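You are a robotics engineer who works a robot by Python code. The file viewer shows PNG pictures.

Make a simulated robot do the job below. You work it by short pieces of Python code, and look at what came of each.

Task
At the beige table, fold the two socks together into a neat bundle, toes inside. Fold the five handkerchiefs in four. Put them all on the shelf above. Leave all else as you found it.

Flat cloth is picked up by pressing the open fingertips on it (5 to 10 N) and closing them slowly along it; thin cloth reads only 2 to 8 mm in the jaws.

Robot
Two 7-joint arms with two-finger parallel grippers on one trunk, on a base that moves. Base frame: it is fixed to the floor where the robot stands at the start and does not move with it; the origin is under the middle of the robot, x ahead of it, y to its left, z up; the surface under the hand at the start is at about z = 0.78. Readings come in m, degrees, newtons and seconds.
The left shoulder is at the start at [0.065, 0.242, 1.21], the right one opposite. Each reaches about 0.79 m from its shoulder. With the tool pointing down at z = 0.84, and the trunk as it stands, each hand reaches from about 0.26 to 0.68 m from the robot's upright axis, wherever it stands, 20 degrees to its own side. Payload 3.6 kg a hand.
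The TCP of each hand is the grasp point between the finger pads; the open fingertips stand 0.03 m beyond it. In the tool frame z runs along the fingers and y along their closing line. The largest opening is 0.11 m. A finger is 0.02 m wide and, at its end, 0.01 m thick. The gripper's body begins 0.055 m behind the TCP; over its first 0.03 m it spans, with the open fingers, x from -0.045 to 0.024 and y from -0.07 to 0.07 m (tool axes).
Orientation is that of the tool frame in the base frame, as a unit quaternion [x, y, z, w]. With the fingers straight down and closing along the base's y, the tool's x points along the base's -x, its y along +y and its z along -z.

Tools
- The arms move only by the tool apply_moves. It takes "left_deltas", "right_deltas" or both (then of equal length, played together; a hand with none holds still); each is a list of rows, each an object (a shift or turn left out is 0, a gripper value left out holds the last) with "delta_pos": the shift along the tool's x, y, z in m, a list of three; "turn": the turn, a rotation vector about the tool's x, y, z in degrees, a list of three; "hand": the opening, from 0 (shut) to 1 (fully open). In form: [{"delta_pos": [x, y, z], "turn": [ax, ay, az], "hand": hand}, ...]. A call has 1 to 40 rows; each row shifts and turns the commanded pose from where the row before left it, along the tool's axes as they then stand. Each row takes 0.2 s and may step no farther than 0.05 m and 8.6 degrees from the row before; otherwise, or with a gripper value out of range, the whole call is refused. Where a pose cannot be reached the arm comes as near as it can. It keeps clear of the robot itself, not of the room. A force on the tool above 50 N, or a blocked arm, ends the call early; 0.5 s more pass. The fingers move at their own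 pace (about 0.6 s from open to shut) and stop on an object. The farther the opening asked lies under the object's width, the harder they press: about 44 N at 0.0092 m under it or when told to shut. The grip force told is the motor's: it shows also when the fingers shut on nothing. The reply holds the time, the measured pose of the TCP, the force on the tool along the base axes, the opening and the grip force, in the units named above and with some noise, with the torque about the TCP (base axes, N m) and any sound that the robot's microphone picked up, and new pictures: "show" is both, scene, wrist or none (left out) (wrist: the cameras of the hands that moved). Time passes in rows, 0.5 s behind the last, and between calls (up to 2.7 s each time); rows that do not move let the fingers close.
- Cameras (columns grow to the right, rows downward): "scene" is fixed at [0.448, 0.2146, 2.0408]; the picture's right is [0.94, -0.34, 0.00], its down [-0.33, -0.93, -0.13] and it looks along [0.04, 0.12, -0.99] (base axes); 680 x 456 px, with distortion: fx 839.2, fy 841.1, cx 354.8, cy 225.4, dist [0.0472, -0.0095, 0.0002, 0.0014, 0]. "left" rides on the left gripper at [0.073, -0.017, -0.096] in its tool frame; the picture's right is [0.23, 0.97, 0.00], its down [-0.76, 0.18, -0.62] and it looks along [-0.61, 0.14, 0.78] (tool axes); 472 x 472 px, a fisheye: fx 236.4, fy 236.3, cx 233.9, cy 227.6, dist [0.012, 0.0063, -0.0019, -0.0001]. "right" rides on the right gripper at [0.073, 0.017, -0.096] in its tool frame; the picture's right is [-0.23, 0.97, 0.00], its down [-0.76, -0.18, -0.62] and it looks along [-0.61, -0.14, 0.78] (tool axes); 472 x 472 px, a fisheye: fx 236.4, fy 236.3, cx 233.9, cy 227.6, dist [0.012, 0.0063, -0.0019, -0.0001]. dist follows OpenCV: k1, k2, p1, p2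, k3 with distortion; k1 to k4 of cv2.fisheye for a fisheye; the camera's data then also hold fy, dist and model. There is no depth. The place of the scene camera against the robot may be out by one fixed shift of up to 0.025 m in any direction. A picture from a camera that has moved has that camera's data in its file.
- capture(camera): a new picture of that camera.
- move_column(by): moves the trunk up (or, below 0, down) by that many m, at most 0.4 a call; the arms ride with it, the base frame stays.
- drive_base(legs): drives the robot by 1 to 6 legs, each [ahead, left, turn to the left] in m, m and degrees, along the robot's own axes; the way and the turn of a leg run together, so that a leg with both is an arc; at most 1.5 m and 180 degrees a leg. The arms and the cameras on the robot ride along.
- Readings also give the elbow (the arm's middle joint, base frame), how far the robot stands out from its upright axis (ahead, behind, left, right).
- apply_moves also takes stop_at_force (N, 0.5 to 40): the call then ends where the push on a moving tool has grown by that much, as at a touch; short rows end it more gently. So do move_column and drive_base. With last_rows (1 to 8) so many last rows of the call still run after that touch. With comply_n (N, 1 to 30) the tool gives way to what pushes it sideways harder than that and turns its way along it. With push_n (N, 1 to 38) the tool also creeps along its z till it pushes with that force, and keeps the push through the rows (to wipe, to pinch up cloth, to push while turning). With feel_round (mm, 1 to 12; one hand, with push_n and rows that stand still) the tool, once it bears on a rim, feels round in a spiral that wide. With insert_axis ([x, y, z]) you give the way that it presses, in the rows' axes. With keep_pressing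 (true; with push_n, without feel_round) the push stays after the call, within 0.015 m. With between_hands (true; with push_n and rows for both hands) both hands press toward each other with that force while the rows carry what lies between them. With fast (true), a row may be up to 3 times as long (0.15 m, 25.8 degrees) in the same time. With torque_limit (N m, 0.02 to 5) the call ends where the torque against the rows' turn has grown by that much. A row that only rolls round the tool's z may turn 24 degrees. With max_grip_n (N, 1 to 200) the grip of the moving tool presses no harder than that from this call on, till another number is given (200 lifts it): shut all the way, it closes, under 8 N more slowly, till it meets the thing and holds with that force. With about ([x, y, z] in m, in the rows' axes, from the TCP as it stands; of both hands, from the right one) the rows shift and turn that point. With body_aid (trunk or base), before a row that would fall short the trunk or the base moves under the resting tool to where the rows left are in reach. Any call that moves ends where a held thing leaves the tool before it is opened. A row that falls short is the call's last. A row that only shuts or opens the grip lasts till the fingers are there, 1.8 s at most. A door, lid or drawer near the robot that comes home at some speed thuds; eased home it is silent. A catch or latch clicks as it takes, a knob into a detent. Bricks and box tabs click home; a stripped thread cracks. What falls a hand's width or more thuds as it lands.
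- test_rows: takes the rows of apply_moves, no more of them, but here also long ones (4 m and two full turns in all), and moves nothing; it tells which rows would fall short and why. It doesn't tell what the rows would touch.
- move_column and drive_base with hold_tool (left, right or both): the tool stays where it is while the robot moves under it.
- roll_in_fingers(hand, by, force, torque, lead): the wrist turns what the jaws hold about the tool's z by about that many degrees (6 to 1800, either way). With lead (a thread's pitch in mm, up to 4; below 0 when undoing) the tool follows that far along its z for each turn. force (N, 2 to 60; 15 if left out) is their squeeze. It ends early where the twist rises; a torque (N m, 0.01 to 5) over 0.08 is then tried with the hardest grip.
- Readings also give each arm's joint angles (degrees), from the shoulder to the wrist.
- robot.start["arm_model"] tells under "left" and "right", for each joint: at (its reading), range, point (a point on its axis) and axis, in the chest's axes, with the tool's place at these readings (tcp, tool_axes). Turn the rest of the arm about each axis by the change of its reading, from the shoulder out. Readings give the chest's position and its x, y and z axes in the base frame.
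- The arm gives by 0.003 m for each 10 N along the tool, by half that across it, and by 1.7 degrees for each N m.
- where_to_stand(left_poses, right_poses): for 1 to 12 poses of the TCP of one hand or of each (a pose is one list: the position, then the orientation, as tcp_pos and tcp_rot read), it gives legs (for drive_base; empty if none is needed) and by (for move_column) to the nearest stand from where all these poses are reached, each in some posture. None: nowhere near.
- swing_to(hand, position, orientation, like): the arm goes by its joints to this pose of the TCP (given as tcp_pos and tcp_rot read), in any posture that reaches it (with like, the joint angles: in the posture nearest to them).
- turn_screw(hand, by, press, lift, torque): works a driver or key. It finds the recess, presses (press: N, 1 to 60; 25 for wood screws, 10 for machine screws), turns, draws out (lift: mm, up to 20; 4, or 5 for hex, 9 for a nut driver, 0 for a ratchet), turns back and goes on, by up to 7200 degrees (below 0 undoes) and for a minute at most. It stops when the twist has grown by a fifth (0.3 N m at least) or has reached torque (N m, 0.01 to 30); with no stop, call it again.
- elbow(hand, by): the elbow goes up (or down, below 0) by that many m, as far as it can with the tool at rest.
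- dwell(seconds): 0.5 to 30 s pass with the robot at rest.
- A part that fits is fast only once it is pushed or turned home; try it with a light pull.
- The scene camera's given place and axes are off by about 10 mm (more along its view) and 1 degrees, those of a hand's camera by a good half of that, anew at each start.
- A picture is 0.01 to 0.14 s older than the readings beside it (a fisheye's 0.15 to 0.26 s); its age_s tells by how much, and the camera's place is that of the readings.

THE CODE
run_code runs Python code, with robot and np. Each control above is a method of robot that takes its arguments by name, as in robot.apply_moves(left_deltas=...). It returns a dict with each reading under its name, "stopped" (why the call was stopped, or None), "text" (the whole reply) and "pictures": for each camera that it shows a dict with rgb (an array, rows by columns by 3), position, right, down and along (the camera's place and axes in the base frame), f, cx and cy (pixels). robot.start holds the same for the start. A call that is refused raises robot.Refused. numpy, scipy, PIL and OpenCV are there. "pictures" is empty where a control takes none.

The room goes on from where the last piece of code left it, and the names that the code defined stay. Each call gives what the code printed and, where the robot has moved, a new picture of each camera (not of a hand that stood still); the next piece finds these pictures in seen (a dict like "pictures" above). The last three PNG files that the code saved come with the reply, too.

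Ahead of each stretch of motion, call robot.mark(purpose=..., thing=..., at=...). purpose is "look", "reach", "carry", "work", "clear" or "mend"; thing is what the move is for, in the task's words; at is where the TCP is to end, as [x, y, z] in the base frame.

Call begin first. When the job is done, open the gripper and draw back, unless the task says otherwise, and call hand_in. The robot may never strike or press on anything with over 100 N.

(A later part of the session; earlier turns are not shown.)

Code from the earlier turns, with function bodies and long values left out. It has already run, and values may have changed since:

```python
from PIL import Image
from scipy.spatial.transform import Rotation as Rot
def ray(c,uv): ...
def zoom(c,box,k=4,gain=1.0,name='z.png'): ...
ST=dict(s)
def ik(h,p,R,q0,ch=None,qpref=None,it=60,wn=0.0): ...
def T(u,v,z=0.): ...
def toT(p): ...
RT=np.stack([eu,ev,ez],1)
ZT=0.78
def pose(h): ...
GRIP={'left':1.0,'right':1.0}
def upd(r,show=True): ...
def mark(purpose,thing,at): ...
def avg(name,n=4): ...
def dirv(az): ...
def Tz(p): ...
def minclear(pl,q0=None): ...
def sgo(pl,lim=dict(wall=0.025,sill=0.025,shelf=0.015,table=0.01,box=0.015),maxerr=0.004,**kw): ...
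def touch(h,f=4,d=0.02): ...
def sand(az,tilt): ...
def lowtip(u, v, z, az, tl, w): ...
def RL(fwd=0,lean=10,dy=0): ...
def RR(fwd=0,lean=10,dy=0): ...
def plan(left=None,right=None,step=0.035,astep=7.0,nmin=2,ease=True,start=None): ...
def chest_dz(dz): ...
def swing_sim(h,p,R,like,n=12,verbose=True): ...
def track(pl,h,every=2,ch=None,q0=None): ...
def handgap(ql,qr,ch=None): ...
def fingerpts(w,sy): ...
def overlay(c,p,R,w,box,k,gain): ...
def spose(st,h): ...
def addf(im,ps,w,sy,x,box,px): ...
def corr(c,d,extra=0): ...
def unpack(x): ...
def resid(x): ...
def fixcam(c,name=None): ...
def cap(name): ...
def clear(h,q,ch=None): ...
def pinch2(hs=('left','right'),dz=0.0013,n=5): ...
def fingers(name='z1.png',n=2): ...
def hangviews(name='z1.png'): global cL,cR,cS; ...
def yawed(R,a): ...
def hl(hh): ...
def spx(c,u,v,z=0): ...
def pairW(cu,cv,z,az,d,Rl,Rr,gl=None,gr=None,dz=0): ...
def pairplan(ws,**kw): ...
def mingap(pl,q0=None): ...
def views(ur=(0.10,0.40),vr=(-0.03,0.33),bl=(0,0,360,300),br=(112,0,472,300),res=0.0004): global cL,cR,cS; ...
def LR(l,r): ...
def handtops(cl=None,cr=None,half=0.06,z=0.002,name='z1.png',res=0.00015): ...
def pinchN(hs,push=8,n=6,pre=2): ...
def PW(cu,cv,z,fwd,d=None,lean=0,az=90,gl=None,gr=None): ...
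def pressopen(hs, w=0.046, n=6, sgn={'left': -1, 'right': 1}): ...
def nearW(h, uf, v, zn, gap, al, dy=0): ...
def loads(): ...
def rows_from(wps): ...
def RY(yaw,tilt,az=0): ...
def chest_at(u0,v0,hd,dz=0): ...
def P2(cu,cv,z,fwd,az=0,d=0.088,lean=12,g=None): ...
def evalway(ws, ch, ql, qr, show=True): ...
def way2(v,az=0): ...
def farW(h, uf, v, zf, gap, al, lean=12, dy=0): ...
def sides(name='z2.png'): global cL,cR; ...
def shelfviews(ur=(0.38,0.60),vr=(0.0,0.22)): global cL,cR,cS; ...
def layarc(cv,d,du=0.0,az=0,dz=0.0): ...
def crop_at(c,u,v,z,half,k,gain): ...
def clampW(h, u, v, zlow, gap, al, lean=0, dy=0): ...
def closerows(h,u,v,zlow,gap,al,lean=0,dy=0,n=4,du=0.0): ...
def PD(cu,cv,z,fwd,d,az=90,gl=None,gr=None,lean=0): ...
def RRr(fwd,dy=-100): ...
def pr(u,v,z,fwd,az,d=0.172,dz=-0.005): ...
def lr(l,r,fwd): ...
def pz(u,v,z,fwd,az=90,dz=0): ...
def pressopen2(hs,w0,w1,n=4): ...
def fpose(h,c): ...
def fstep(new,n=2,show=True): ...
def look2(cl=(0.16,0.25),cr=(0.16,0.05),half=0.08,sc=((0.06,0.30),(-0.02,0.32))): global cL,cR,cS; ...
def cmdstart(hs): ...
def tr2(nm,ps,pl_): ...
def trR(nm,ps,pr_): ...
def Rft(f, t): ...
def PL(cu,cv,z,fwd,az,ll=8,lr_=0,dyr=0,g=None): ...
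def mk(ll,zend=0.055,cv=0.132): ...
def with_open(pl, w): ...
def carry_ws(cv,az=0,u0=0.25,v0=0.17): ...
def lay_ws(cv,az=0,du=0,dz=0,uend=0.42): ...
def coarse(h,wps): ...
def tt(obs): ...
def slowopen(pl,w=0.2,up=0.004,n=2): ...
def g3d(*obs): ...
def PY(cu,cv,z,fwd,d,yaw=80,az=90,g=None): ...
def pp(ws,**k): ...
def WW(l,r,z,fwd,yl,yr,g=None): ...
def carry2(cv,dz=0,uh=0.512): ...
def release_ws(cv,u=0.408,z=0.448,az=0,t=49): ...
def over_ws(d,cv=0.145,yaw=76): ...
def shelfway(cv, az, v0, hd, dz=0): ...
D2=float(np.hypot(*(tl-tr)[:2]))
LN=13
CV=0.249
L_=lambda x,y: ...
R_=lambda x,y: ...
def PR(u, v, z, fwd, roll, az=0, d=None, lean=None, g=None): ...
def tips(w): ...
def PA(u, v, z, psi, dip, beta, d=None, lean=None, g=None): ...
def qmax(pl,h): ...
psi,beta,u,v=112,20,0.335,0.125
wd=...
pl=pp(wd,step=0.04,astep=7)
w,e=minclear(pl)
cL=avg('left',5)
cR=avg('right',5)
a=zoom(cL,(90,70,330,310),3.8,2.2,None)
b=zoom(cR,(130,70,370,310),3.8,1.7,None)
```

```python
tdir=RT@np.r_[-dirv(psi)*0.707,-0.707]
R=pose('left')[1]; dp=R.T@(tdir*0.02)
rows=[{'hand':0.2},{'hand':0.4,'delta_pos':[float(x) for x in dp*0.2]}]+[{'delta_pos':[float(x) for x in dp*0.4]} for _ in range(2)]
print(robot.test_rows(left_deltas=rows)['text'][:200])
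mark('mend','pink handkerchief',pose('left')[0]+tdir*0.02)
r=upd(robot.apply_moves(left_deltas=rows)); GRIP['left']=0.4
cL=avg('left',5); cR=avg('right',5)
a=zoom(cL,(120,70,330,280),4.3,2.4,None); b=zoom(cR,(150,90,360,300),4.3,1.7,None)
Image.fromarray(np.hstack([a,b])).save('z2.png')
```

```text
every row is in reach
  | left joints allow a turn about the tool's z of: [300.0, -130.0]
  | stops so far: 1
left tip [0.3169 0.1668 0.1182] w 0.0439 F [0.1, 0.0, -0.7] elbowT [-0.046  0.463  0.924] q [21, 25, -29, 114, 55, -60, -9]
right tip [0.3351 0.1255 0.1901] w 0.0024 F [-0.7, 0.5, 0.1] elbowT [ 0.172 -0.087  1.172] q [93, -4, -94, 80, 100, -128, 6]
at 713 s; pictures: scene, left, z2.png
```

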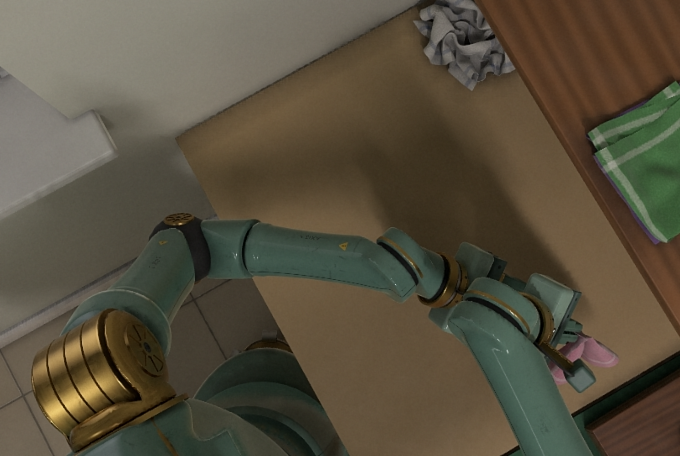

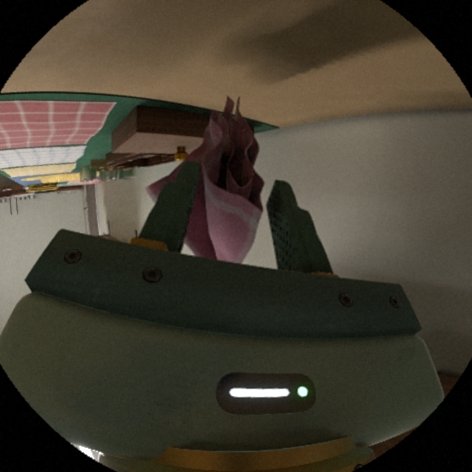

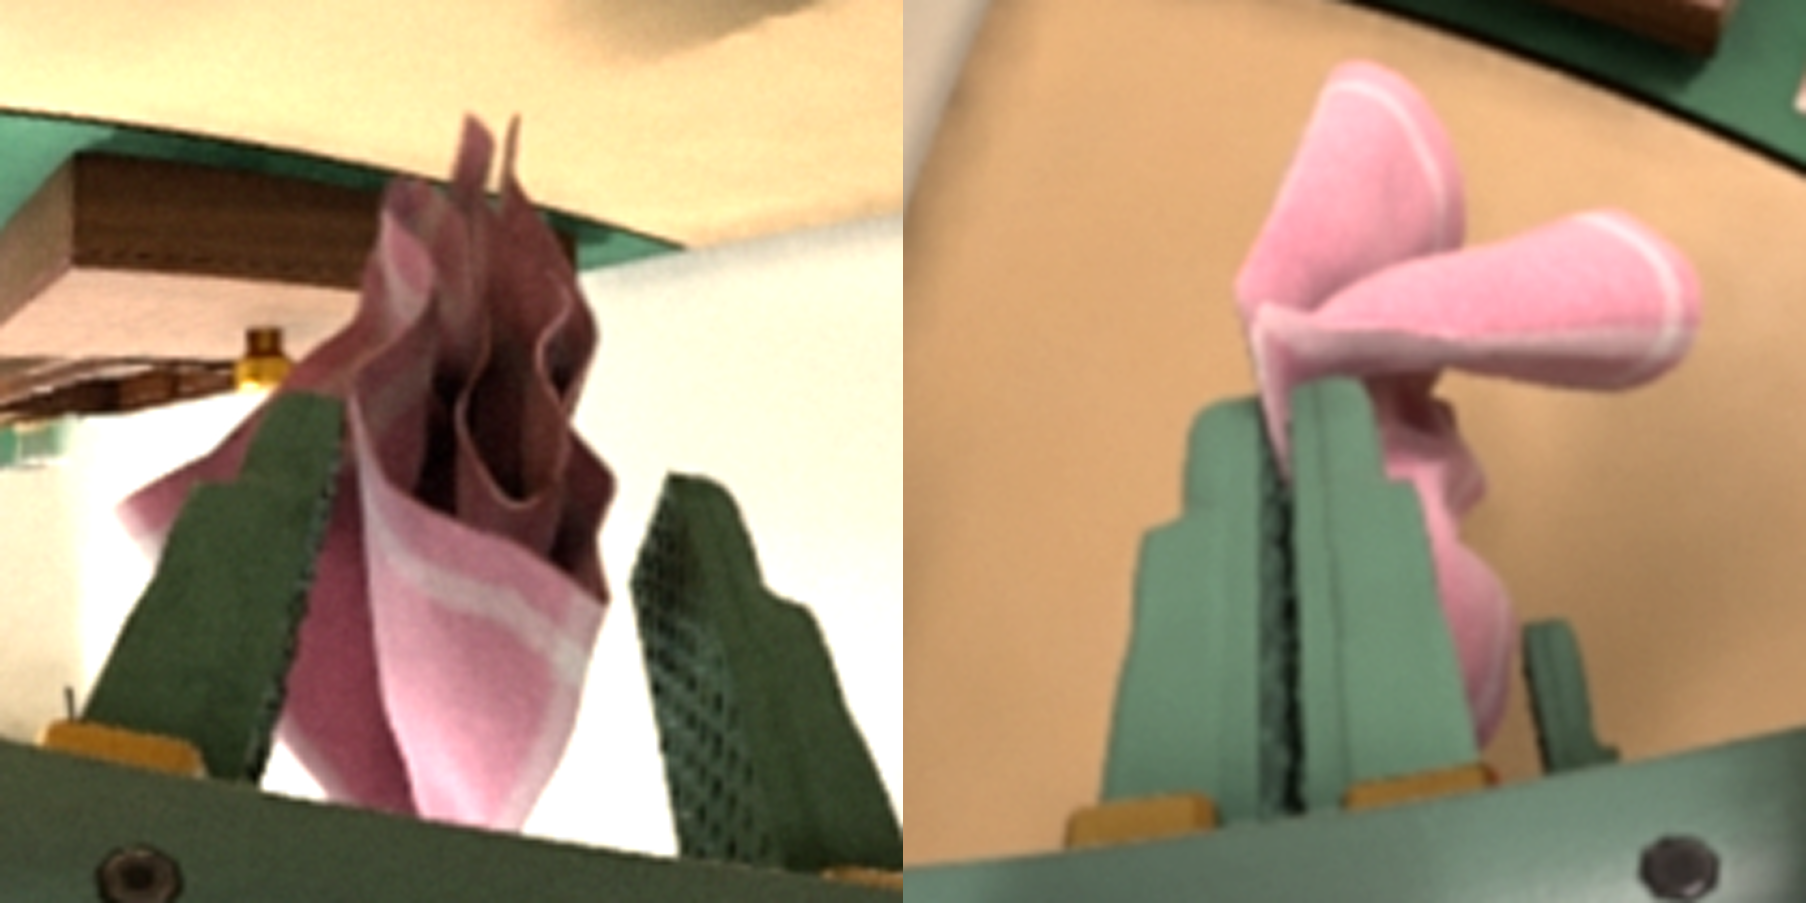

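```python
R=pose('left')[1]; dp=R.T@(tdir*0.003)
rows=[{'hand':0.27,'delta_pos':[float(x) for x in dp]},{'hand':0.13},{'hand':0.0},{'hand':0.0}]
r=upd(robot.apply_moves(left_deltas=rows)); GRIP['left']=0
cL=avg('left',5); cR=avg('right',5)
a=zoom(cL,(120,70,330,280),4.3,2.4,None); b=zoom(cR,(150,90,360,300),4.3,1.7,None)
Image.fromarray(np.hstack([a,b])).save('z2.png')
```

```text
| left joints allow a turn about the tool's z of: [300.0, -120.0]
  | stops so far: 1
left tip [0.3174 0.1646 0.1164] w 0.003 F [-0.3, -0.7, -0.1] elbowT [-0.044  0.46   0.924] q [21, 25, -29, 114, 55, -60, -9]
right tip [0.3351 0.1256 0.19  ] w 0.0024 F [-0.7, 0.4, -0.1] elbowT [ 0.172 -0.087  1.172] q [93, -4, -94, 80, 100, -128, 6]
at 715 s; pictures: scene, left, z2.png
```

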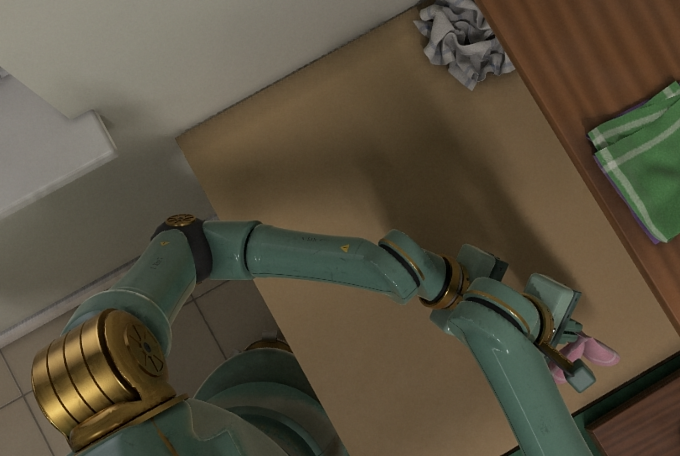

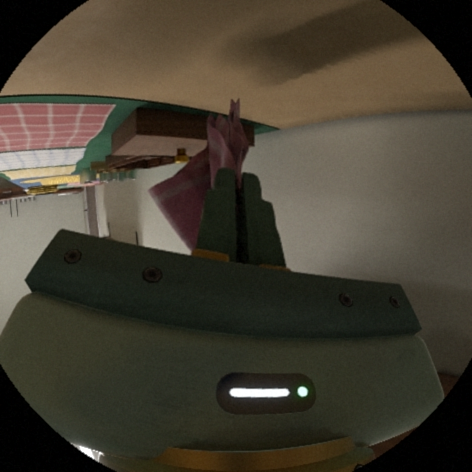

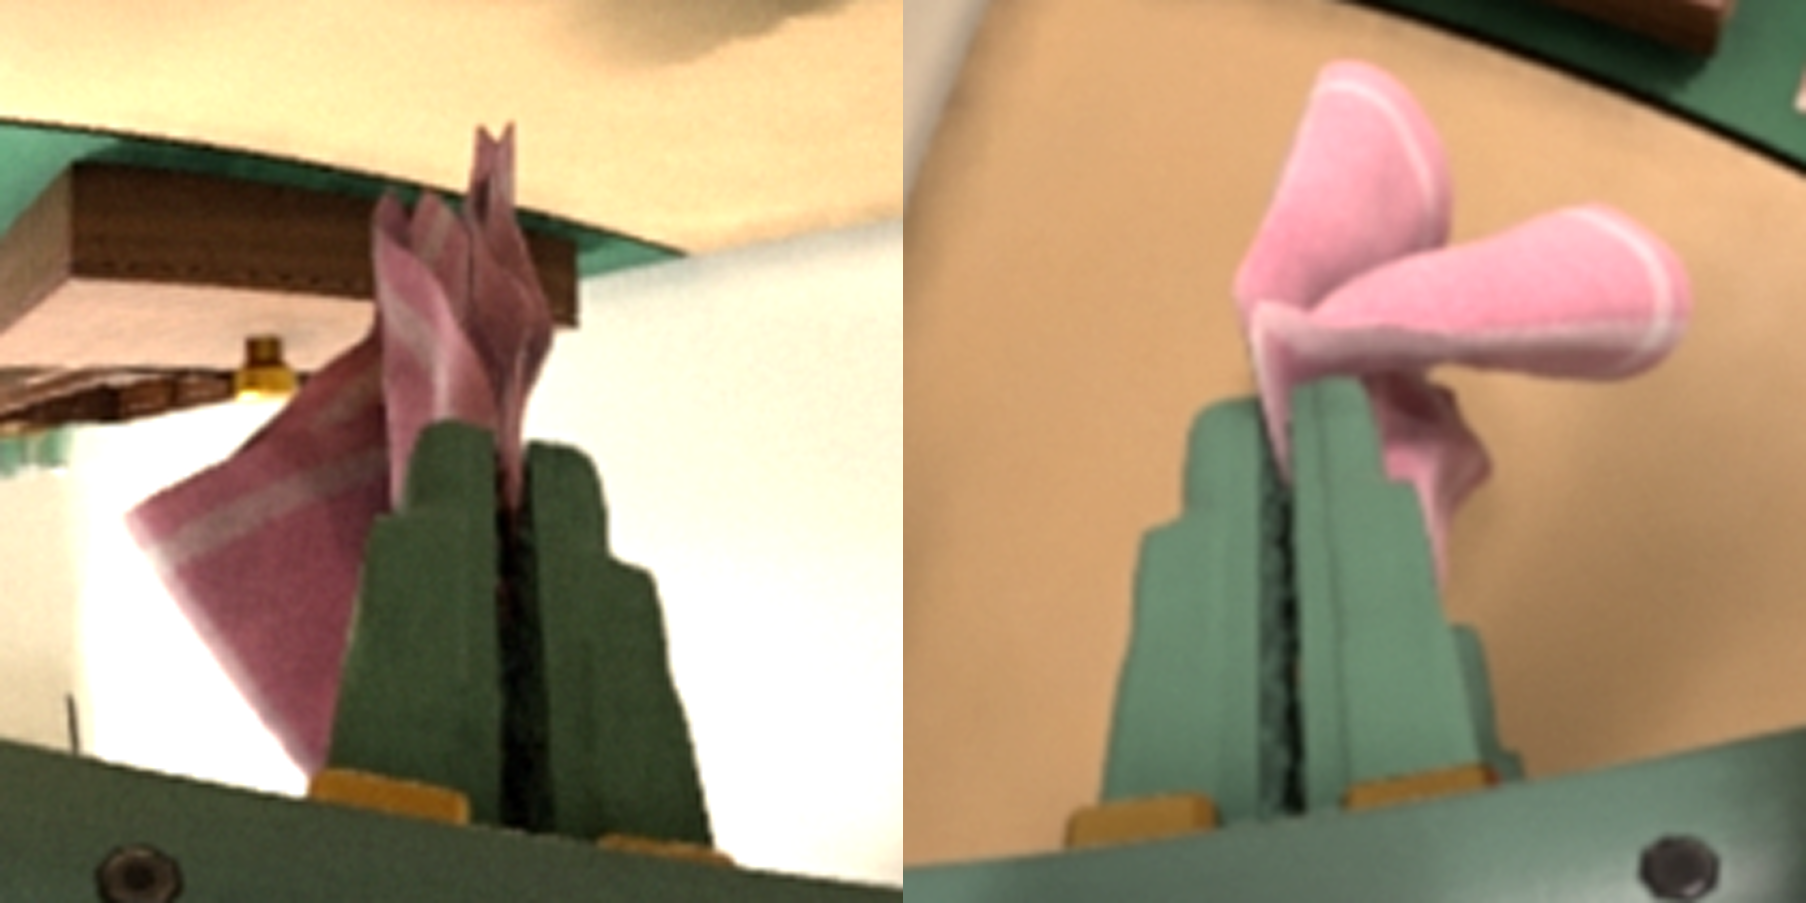

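```python
def offl(w,vec): 
    l,r_=w; return (l[0]+RT@np.array(vec,float),l[1],l[2]),r_
def tvec(psi,dip,s): return np.r_[-dirv(psi)*np.sin(np.radians(dip)),-np.cos(np.radians(dip))]*s
wu=[offl(PA(0.315,0.125,0.28,106,28,30),tvec(106,28,0.021)),offl(PA(0.295,0.145,0.42,96,8,46),tvec(96,8,0.019))]
wu+=[offl(P2(u,v,z,t,0,d=D2,lean=LN),(0,0,-0.018)) for u,v,z,t in [(0.315,0.215,0.565,60),(0.41,CV,0.606,66),(0.512,CV,0.588,69)]]
pl=pp(wu,step=0.04,astep=7); w,e=minclear(pl); print(len(pl['left']['rows']),w,e,mingap(pl),qmax(pl,'left'))
tl=np.array([toT(p+0.03*R[:,2]) for p,R in zip(pl['left']['p'],pl['left']['R'])]); tr=np.array([toT(p+0.03*R[:,2]) for p,R in zip(pl['right']['p'],pl['right']['R'])]); print(np.linalg.norm(tl-tr,axis=1).round(4))
print(robot.test_rows(left_deltas=pl['left']['rows'],right_deltas=pl['right']['rows'])['text'][:300])
```

```text
18 {'wall': (0.084, 'upper', 'left'), 'sill': (0.048, 'upper', 'left'), 'shelf': (0.039, 'body', 'right'), 'box': (0.189, 'finger', 'left'), 'table': (0.079, 'upper', 'left')} 0.0001645740681354239 (0.035, 'body', 'body') [93, 32, 39, 134, 112, 145, 48]
[0.0851 0.0847 0.0844 0.0849 0.086  0.086  0.0853 0.0848 0.0852 0.0854
 0.085  0.0847 0.0849 0.0851 0.0849 0.0848 0.0848 0.0848 0.0848]
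every row is in reach
at 715 s; pictures: scene
```

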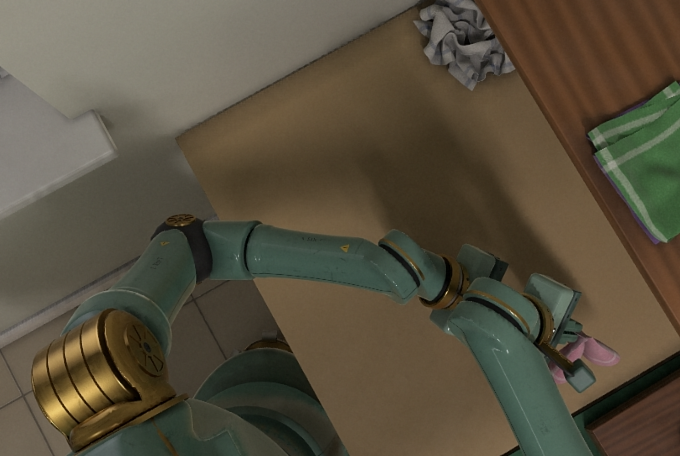

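```python
mark('carry','pink handkerchief',wu[-1][1][0])
r=sgo(pl)
cL=avg('left',6); cR=avg('right',6)
a=zoom(cL,(85,80,265,260),5,2.4,None); b=zoom(cR,(210,80,390,260),5,1.6,None)
Image.fromarray(np.hstack([a,b])).save('z2.png')
```

```text
| left joints allow a turn about the tool's z of: [130.0, -250.0]
  | right joints allow a turn about the tool's z of: [200.0, -150.0]
  | stops so far: 1
left tip [0.5119 0.2922 0.57  ] w 0.003 F [1.0, -2.0, 0.3] elbowT [0.168 0.418 1.187] q [90, 16, -22, 78, 62, -99, -44]
right tip [0.5119 0.2084 0.5881] w 0.0024 F [-1.3, 1.9, 0.1] elbowT [ 0.133 -0.028  1.315] q [118, -16, -63, 34, 62, -72, -26]
at 720 s; pictures: scene, right, left, z2.png
```

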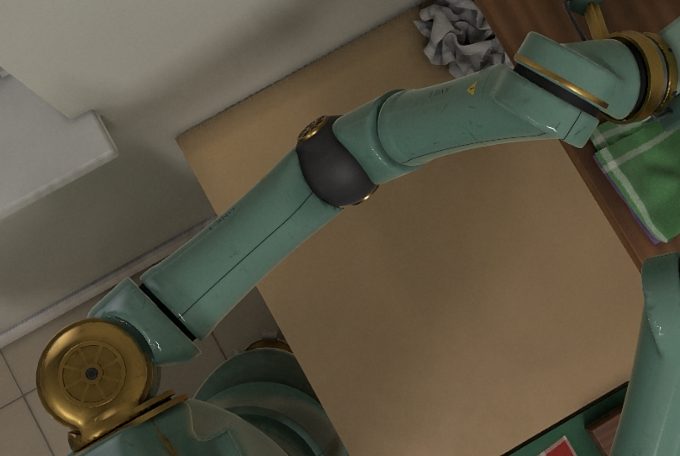

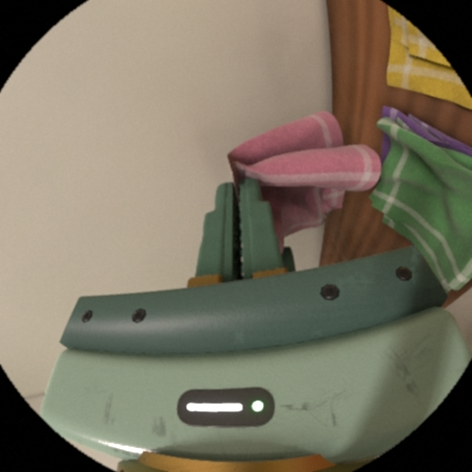

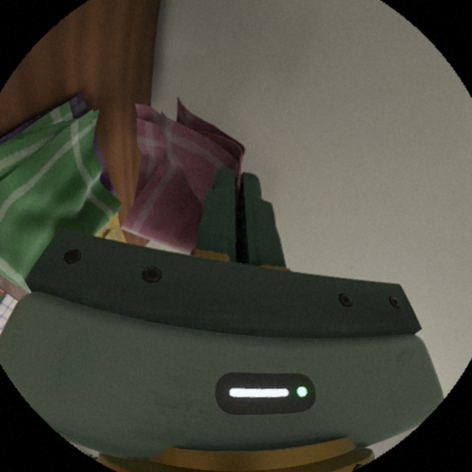

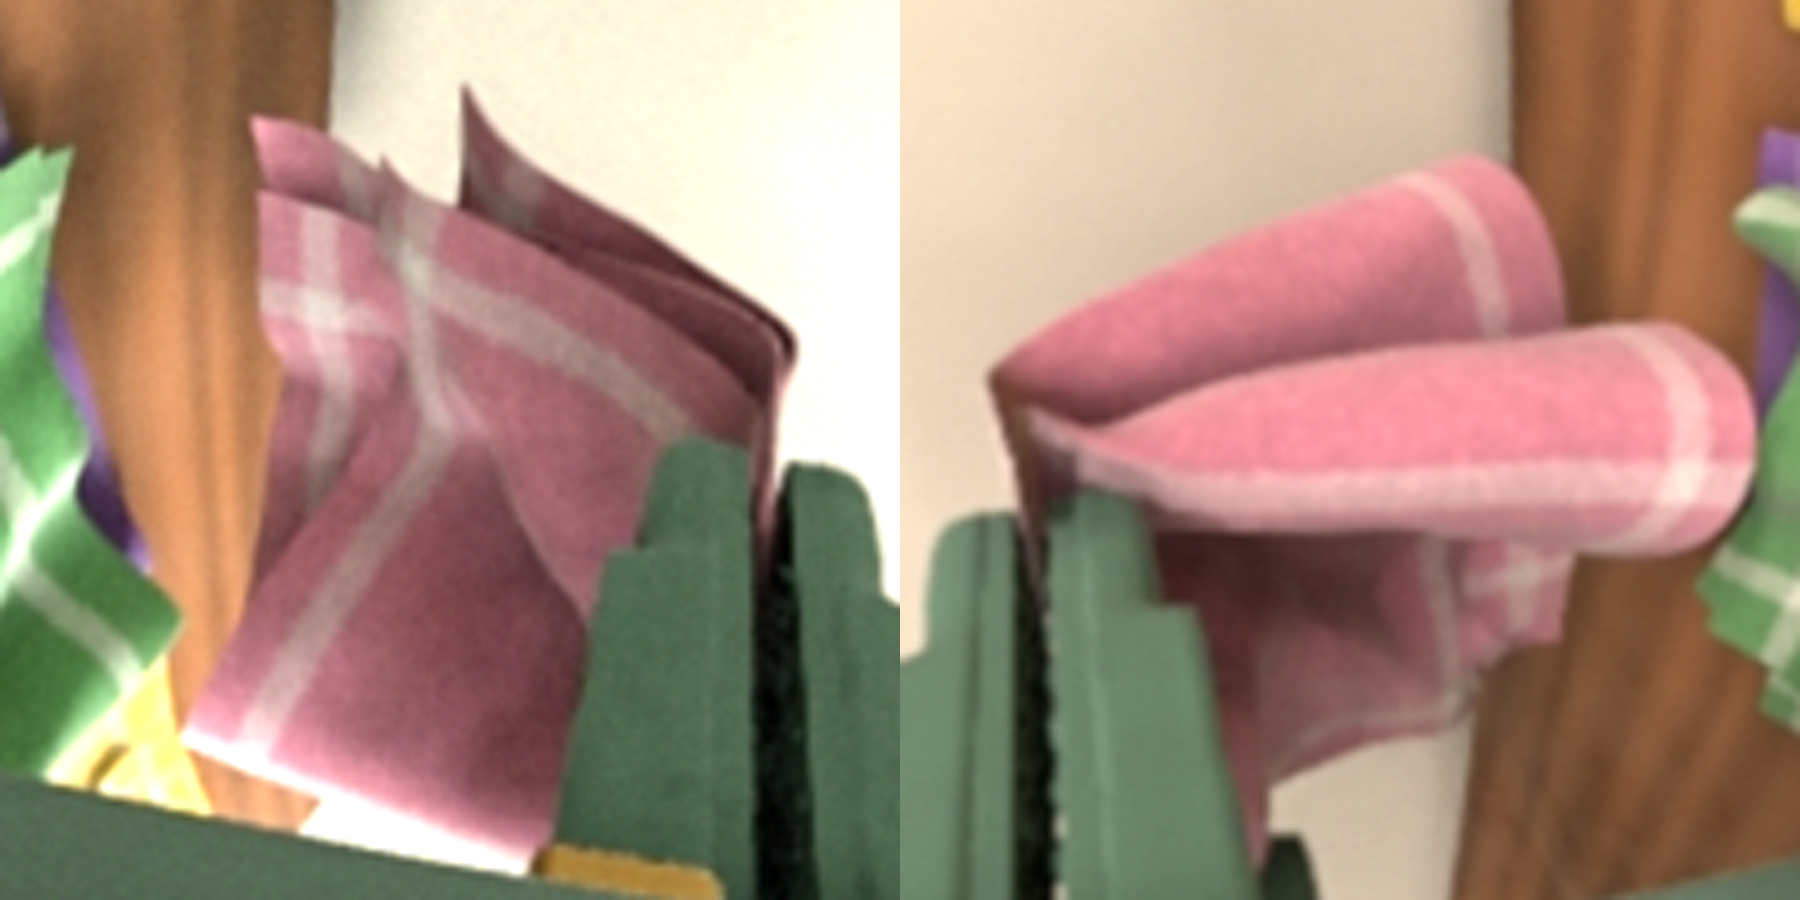

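```python
L_=lambda x,y:(cL,(85+x/5,80+y/5)); R_=lambda x,y:(cR,(210+(x-900)/5,80+y/5))
print('near tube end',tt([L_(185,735),R_(1745,500)]),tt([L_(255,755),R_(1685,495)]))
print('inner near corner',tt([L_(258,190),R_(1558,638)]),'cross',tt([L_(325,310),R_(1520,578)]))
print('outer near cross',tt([L_(412,262),R_(1450,700)]),'tip',tt([L_(382,158),R_(1480,680)]))
# the far corners by the open edge's plane
def onplane(c,uv,v=None,u=None):
    r=RT.T@ray(c,uv)[0]; o=Tz(c['position']); k=(v-o[1])/r[1] if v is not None else (u-o[0])/r[0]; return (o+k*r).round(3)
for nm,p in [('inner far',(252,117)),('outer far',(465,85))]:
    print(nm,[onplane(*L_(*p),v=v) for v in (0.28,0.29,0.30,0.31)])
print('far tube',[onplane(*R_(1500,175),v=v) for v in (0.18,0.19,0.20,0.21)])
```

```text
near tube end (array([0.4827, 0.2227, 0.4918]), array([0.0008, 0.0008])) (array([0.4872, 0.2198, 0.5026]), array([0.0016, 0.0016]))
inner near corner (array([0.5261, 0.3009, 0.4782]), array([0., 0.])) cross (array([0.5303, 0.2805, 0.4883]), array([0.0001, 0.0001]))
outer near cross (array([0.5248, 0.2995, 0.5091]), array([0.0002, 0.0002])) tip (array([0.5321, 0.3091, 0.4959]), array([0.001, 0.001]))
inner far [array([0.581, 0.28 , 0.425]), array([0.564, 0.29 , 0.441]), array([0.547, 0.3  , 0.457]), array([0.531, 0.31 , 0.473])]
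outer far [array([0.625, 0.28 , 0.449]), array([0.604, 0.29 , 0.463]), array([0.583, 0.3  , 0.476]), array([0.563, 0.31 , 0.49 ])]
far tube [array([0.516, 0.18 , 0.513]), array([0.531, 0.19 , 0.499]), array([0.547, 0.2  , 0.484]), array([0.562, 0.21 , 0.47 ])]
at 720 s; pictures: none, as the robot has not moved
```

```python
wsl=[]
for u,v,z,t,ro,az,phi in [(0.528,0.196,0.579,70,0,15,0),(0.524,0.194,0.561,69,0,15,5),(0.499,0.197,0.558,66,5,12,20),(0.459,0.202,0.546,61,11,7,42),(0.424,0.206,0.516,55,13,3,62),(0.406,0.208,0.476,49,3,0,78)]:
    s=0.017; wsl.append(offl(PR(u,v,z,t,ro,az,d=D2-0.001),(s*np.sin(np.radians(phi)),0,-s*np.cos(np.radians(phi)))))
    print(tips(wsl[-1]))
pl=pp(wsl,step=0.016,astep=4.5); w,e=minclear(pl); print(len(pl['left']['rows']),w,e,mingap(pl),qmax(pl,'left')); track(pl,'right',2)
tl=np.array([toT(p+0.03*R[:,2]) for p,R in zip(pl['left']['p'],pl['left']['R'])]); tr=np.array([toT(p+0.03*R[:,2]) for p,R in zip(pl['right']['p'],pl['right']['R'])]); print(np.linalg.norm(tl-tr,axis=1).round(4))
print(robot.test_rows(left_deltas=pl['left']['rows'],right_deltas=pl['right']['rows'])['text'][:300])
```

```text
[[0.507, 0.275, 0.562], [0.528, 0.196, 0.579]]
[[0.504, 0.273, 0.544], [0.524, 0.194, 0.561]]
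[[0.485, 0.276, 0.536], [0.499, 0.197, 0.558]]
[[0.453, 0.281, 0.52], [0.459, 0.202, 0.546]]
[[0.424, 0.285, 0.493], [0.424, 0.206, 0.516]]
[[0.42, 0.29, 0.469], [0.406, 0.208, 0.476]]
17 {'wall': (0.163, 'upper', 'left'), 'sill': (0.18, 'upper', 'left'), 'shelf': (0.063, 'body', 'left'), 'box': (0.398, 'upper', 'right'), 'table': (0.264, 'upper', 'left')} 0.00013655785012244004 (0.033, 'body', 'body') [90, 16, 28, 103, 89, 145, 44]
0 [118. -16. -63.  33.  62. -72. -26.] [ 0.133 -0.027  1.315] 0.614 0.418 0.0
2 [115. -12. -61.  37.  65. -66. -36.] [ 0.146 -0.052  1.305] 0.637 0.434 0.0001
4 [113.  -8. -58.  39.  70. -62. -48.] [ 0.154 -0.07   1.295] 0.65 0.447 0.0
6 [110.  -5. -59.  46.  69. -65. -43.] [ 0.162 -0.086  1.281] 0.651 0.45 0.0
8 [112.  -5. -61.  53.  72. -78. -36.] [ 0.16  -0.088  1.289] 0.629 0.434 0.0
10 [113.  -5. -62.  58.  76. -88. -28.] [ 0.158 -0.086  1.294] 0.607 0.421 0.0
12 [113.  -5. -63.  62.  81. -97. -21.] [ 0.158 -0.084  1.293] 0.583 0.412 0.0
14 [ 111.   -5.  -64.   67.   84. -102.  -11.] [ 0.161 -0.088  1.285] 0.56 0.41 0.0
16 [ 110.   -4.  -66.   70.   85. -105.    1.] [ 0.164 -0.089  1.276] 0.539 0.414 0.0
[0.0857 0.0849 0.084  0.0836 0.0836 0.0834 0.0834 0.0835 0.0835 0.0834
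 0.0833 0.0833 0.0829 0.0824 0.0823 0.0824 0.0828 0.0832]
every row is in reach
at 720 s; pictures: scene
```

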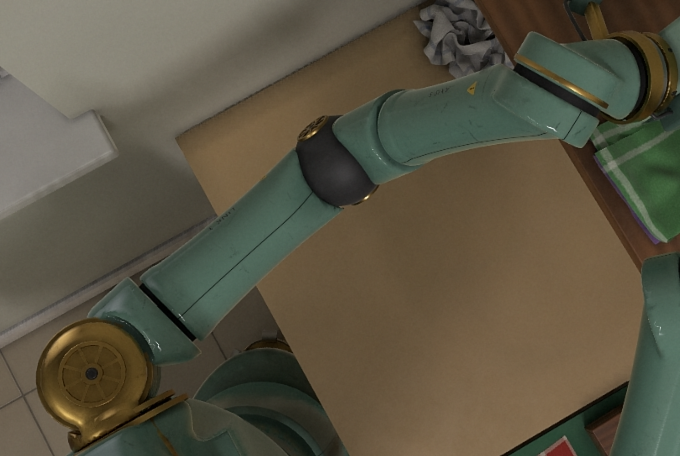

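```python
mark('carry','pink handkerchief',wsl[-1][1][0])
pl=pp(wsl[:4],step=0.014,astep=4.5)
r=sgo(pl,lim=dict(wall=0.025,sill=0.025,shelf=-0.01))
cL=avg('left',4); cR=avg('right',4)
a=zoom(cL,(130,70,330,270),4.5,2.2,None); b=zoom(cR,(140,70,340,270),4.5,1.5,None)
Image.fromarray(np.hstack([a,b])).save('z2.png')
```

```text
| left joints allow a turn about the tool's z of: [170.0, -220.0]
  | right joints allow a turn about the tool's z of: [210.0, -140.0]
  | stops so far: 1
left tip [0.4532 0.2809 0.5191] w 0.003 F [-0.5, -0.5, 0.0] elbowT [0.167 0.387 1.132] q [80, 10, -16, 98, 62, -125, -12]
right tip [0.4597 0.2014 0.5458] w 0.0024 F [0.0, 0.3, 0.4] elbowT [ 0.157 -0.088  1.296] q [114, -5, -63, 58, 77, -88, -28]
at 723 s; pictures: scene, right, left, z2.png
```

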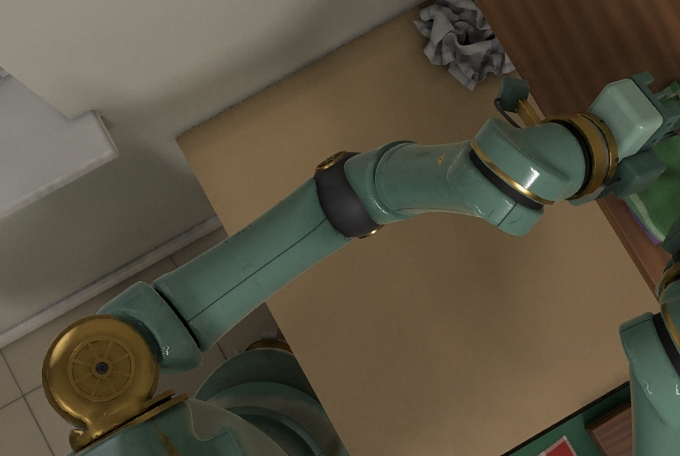

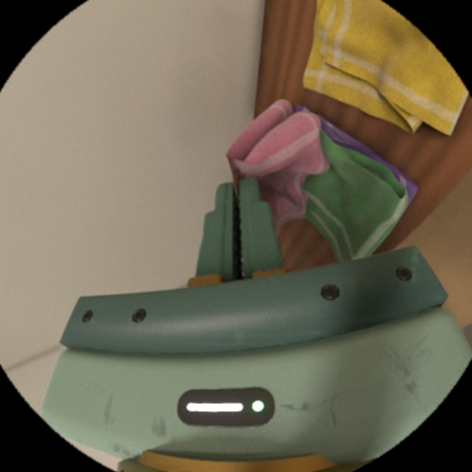

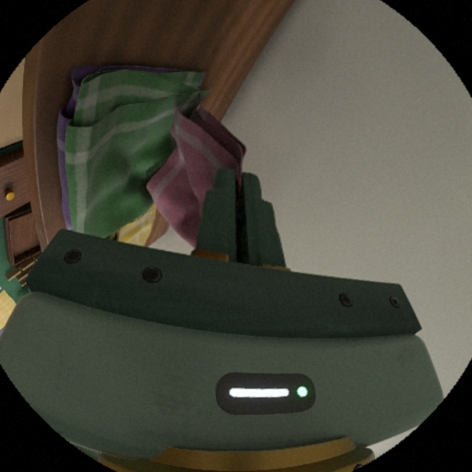

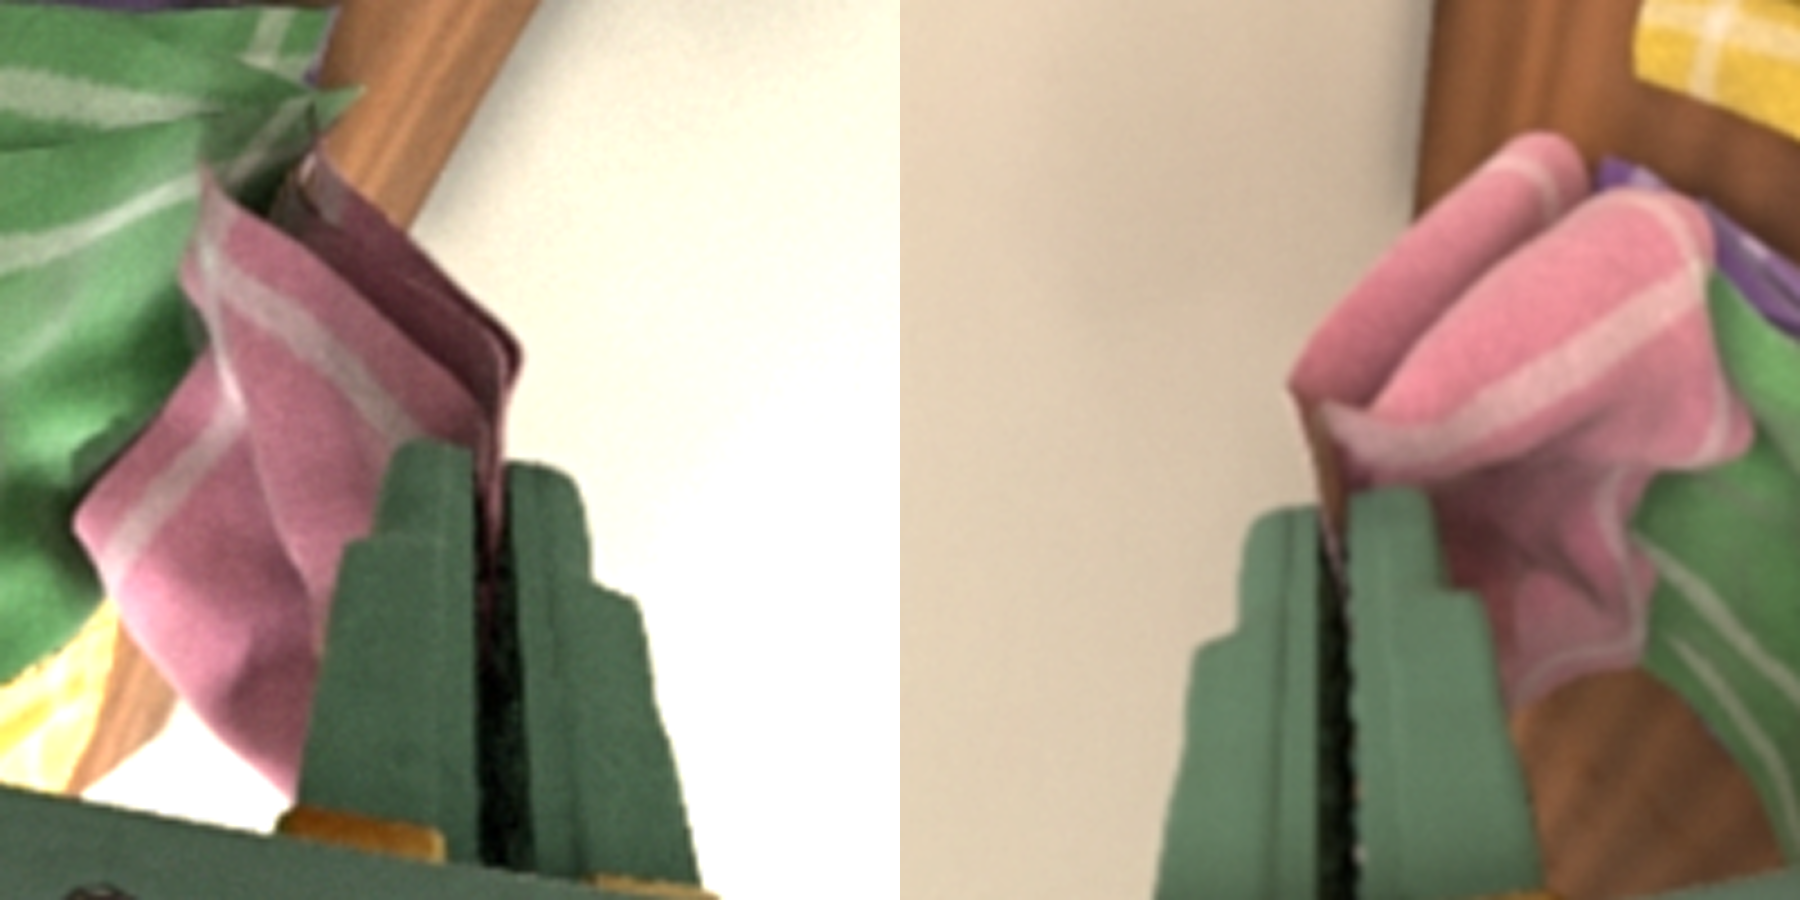

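```python
pl=pp(wsl[4:],step=0.014,astep=4.5)
r=sgo(pl,lim=dict(wall=0.025,sill=0.025,shelf=-0.01))
cL=avg('left',4); cR=avg('right',4)
a=zoom(cL,(160,70,340,250),5,2.2,None); b=zoom(cR,(130,80,310,260),5,1.5,None)
Image.fromarray(np.hstack([a,b])).save('z2.png')
```

```text
| left joints allow a turn about the tool's z of: [160.0, -180.0]
  | right joints allow a turn about the tool's z of: [170.0, -170.0]
  | stops so far: 1
left tip [0.4198 0.2896 0.4691] w 0.003 F [0.0, -0.7, -0.1] elbowT [0.159 0.419 1.127] q [79, 16, -16, 99, 90, -141, -7]
right tip [0.4059 0.2085 0.4761] w 0.0024 F [0.3, 0.1, 0.3] elbowT [ 0.164 -0.091  1.276] q [110, -4, -67, 70, 86, -104, 4]
at 725 s; pictures: scene, right, left, z2.png
```

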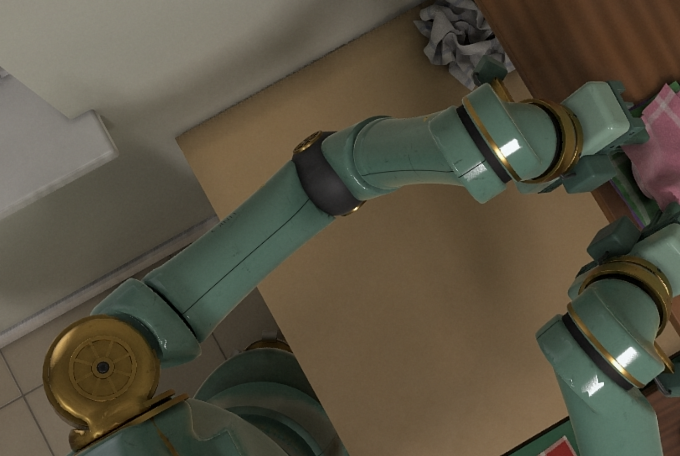

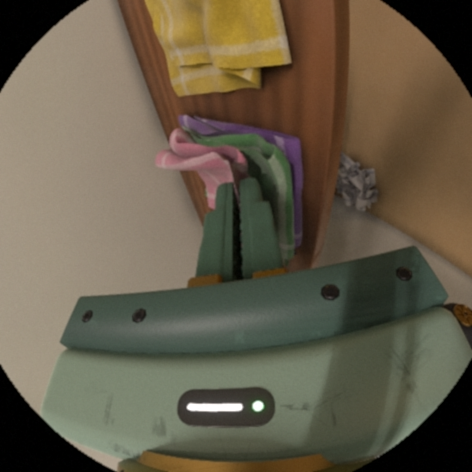

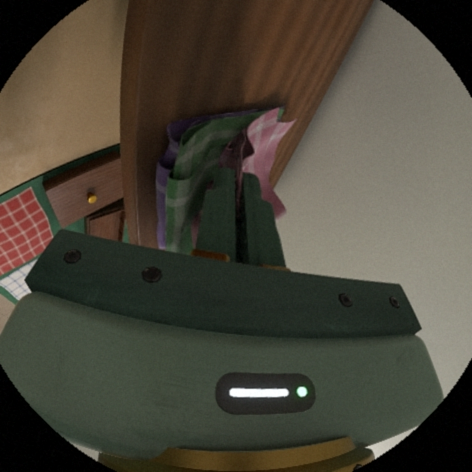

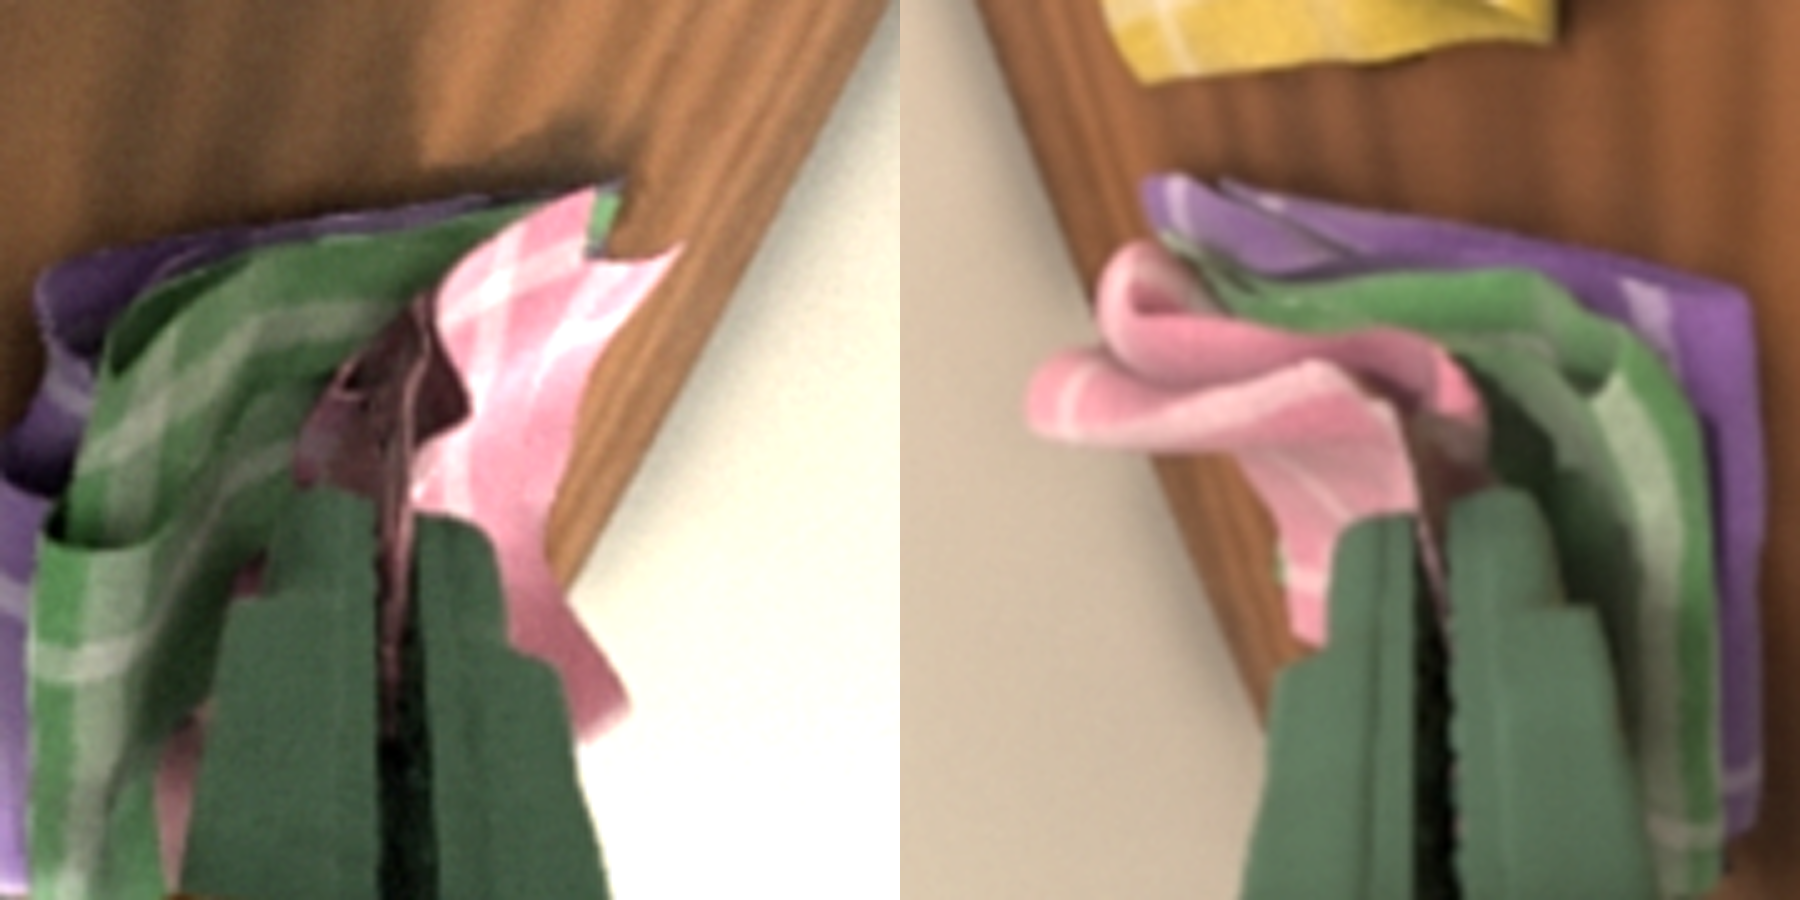

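```python
cL=avg('left',10); cR=avg('right',10); cap('scene'); cS=avg('scene',5)
im=cL['rgb'].astype(float); g=dict(cL); g['rgb']=np.clip(255*(im/255*2.2)**0.7,0,255).astype(np.uint8)
a=zoom(g,(200,95,310,225),7.5,1,None); b=zoom(cR,(145,105,265,235),7.5,1.5,None)
Image.fromarray(np.hstack([a,b])).save('z2.png')
zoom(cS,(570,60,680,250),6,2.0,'y1.png')
```

```text
at 725 s; pictures: z2.png, y1.png
```

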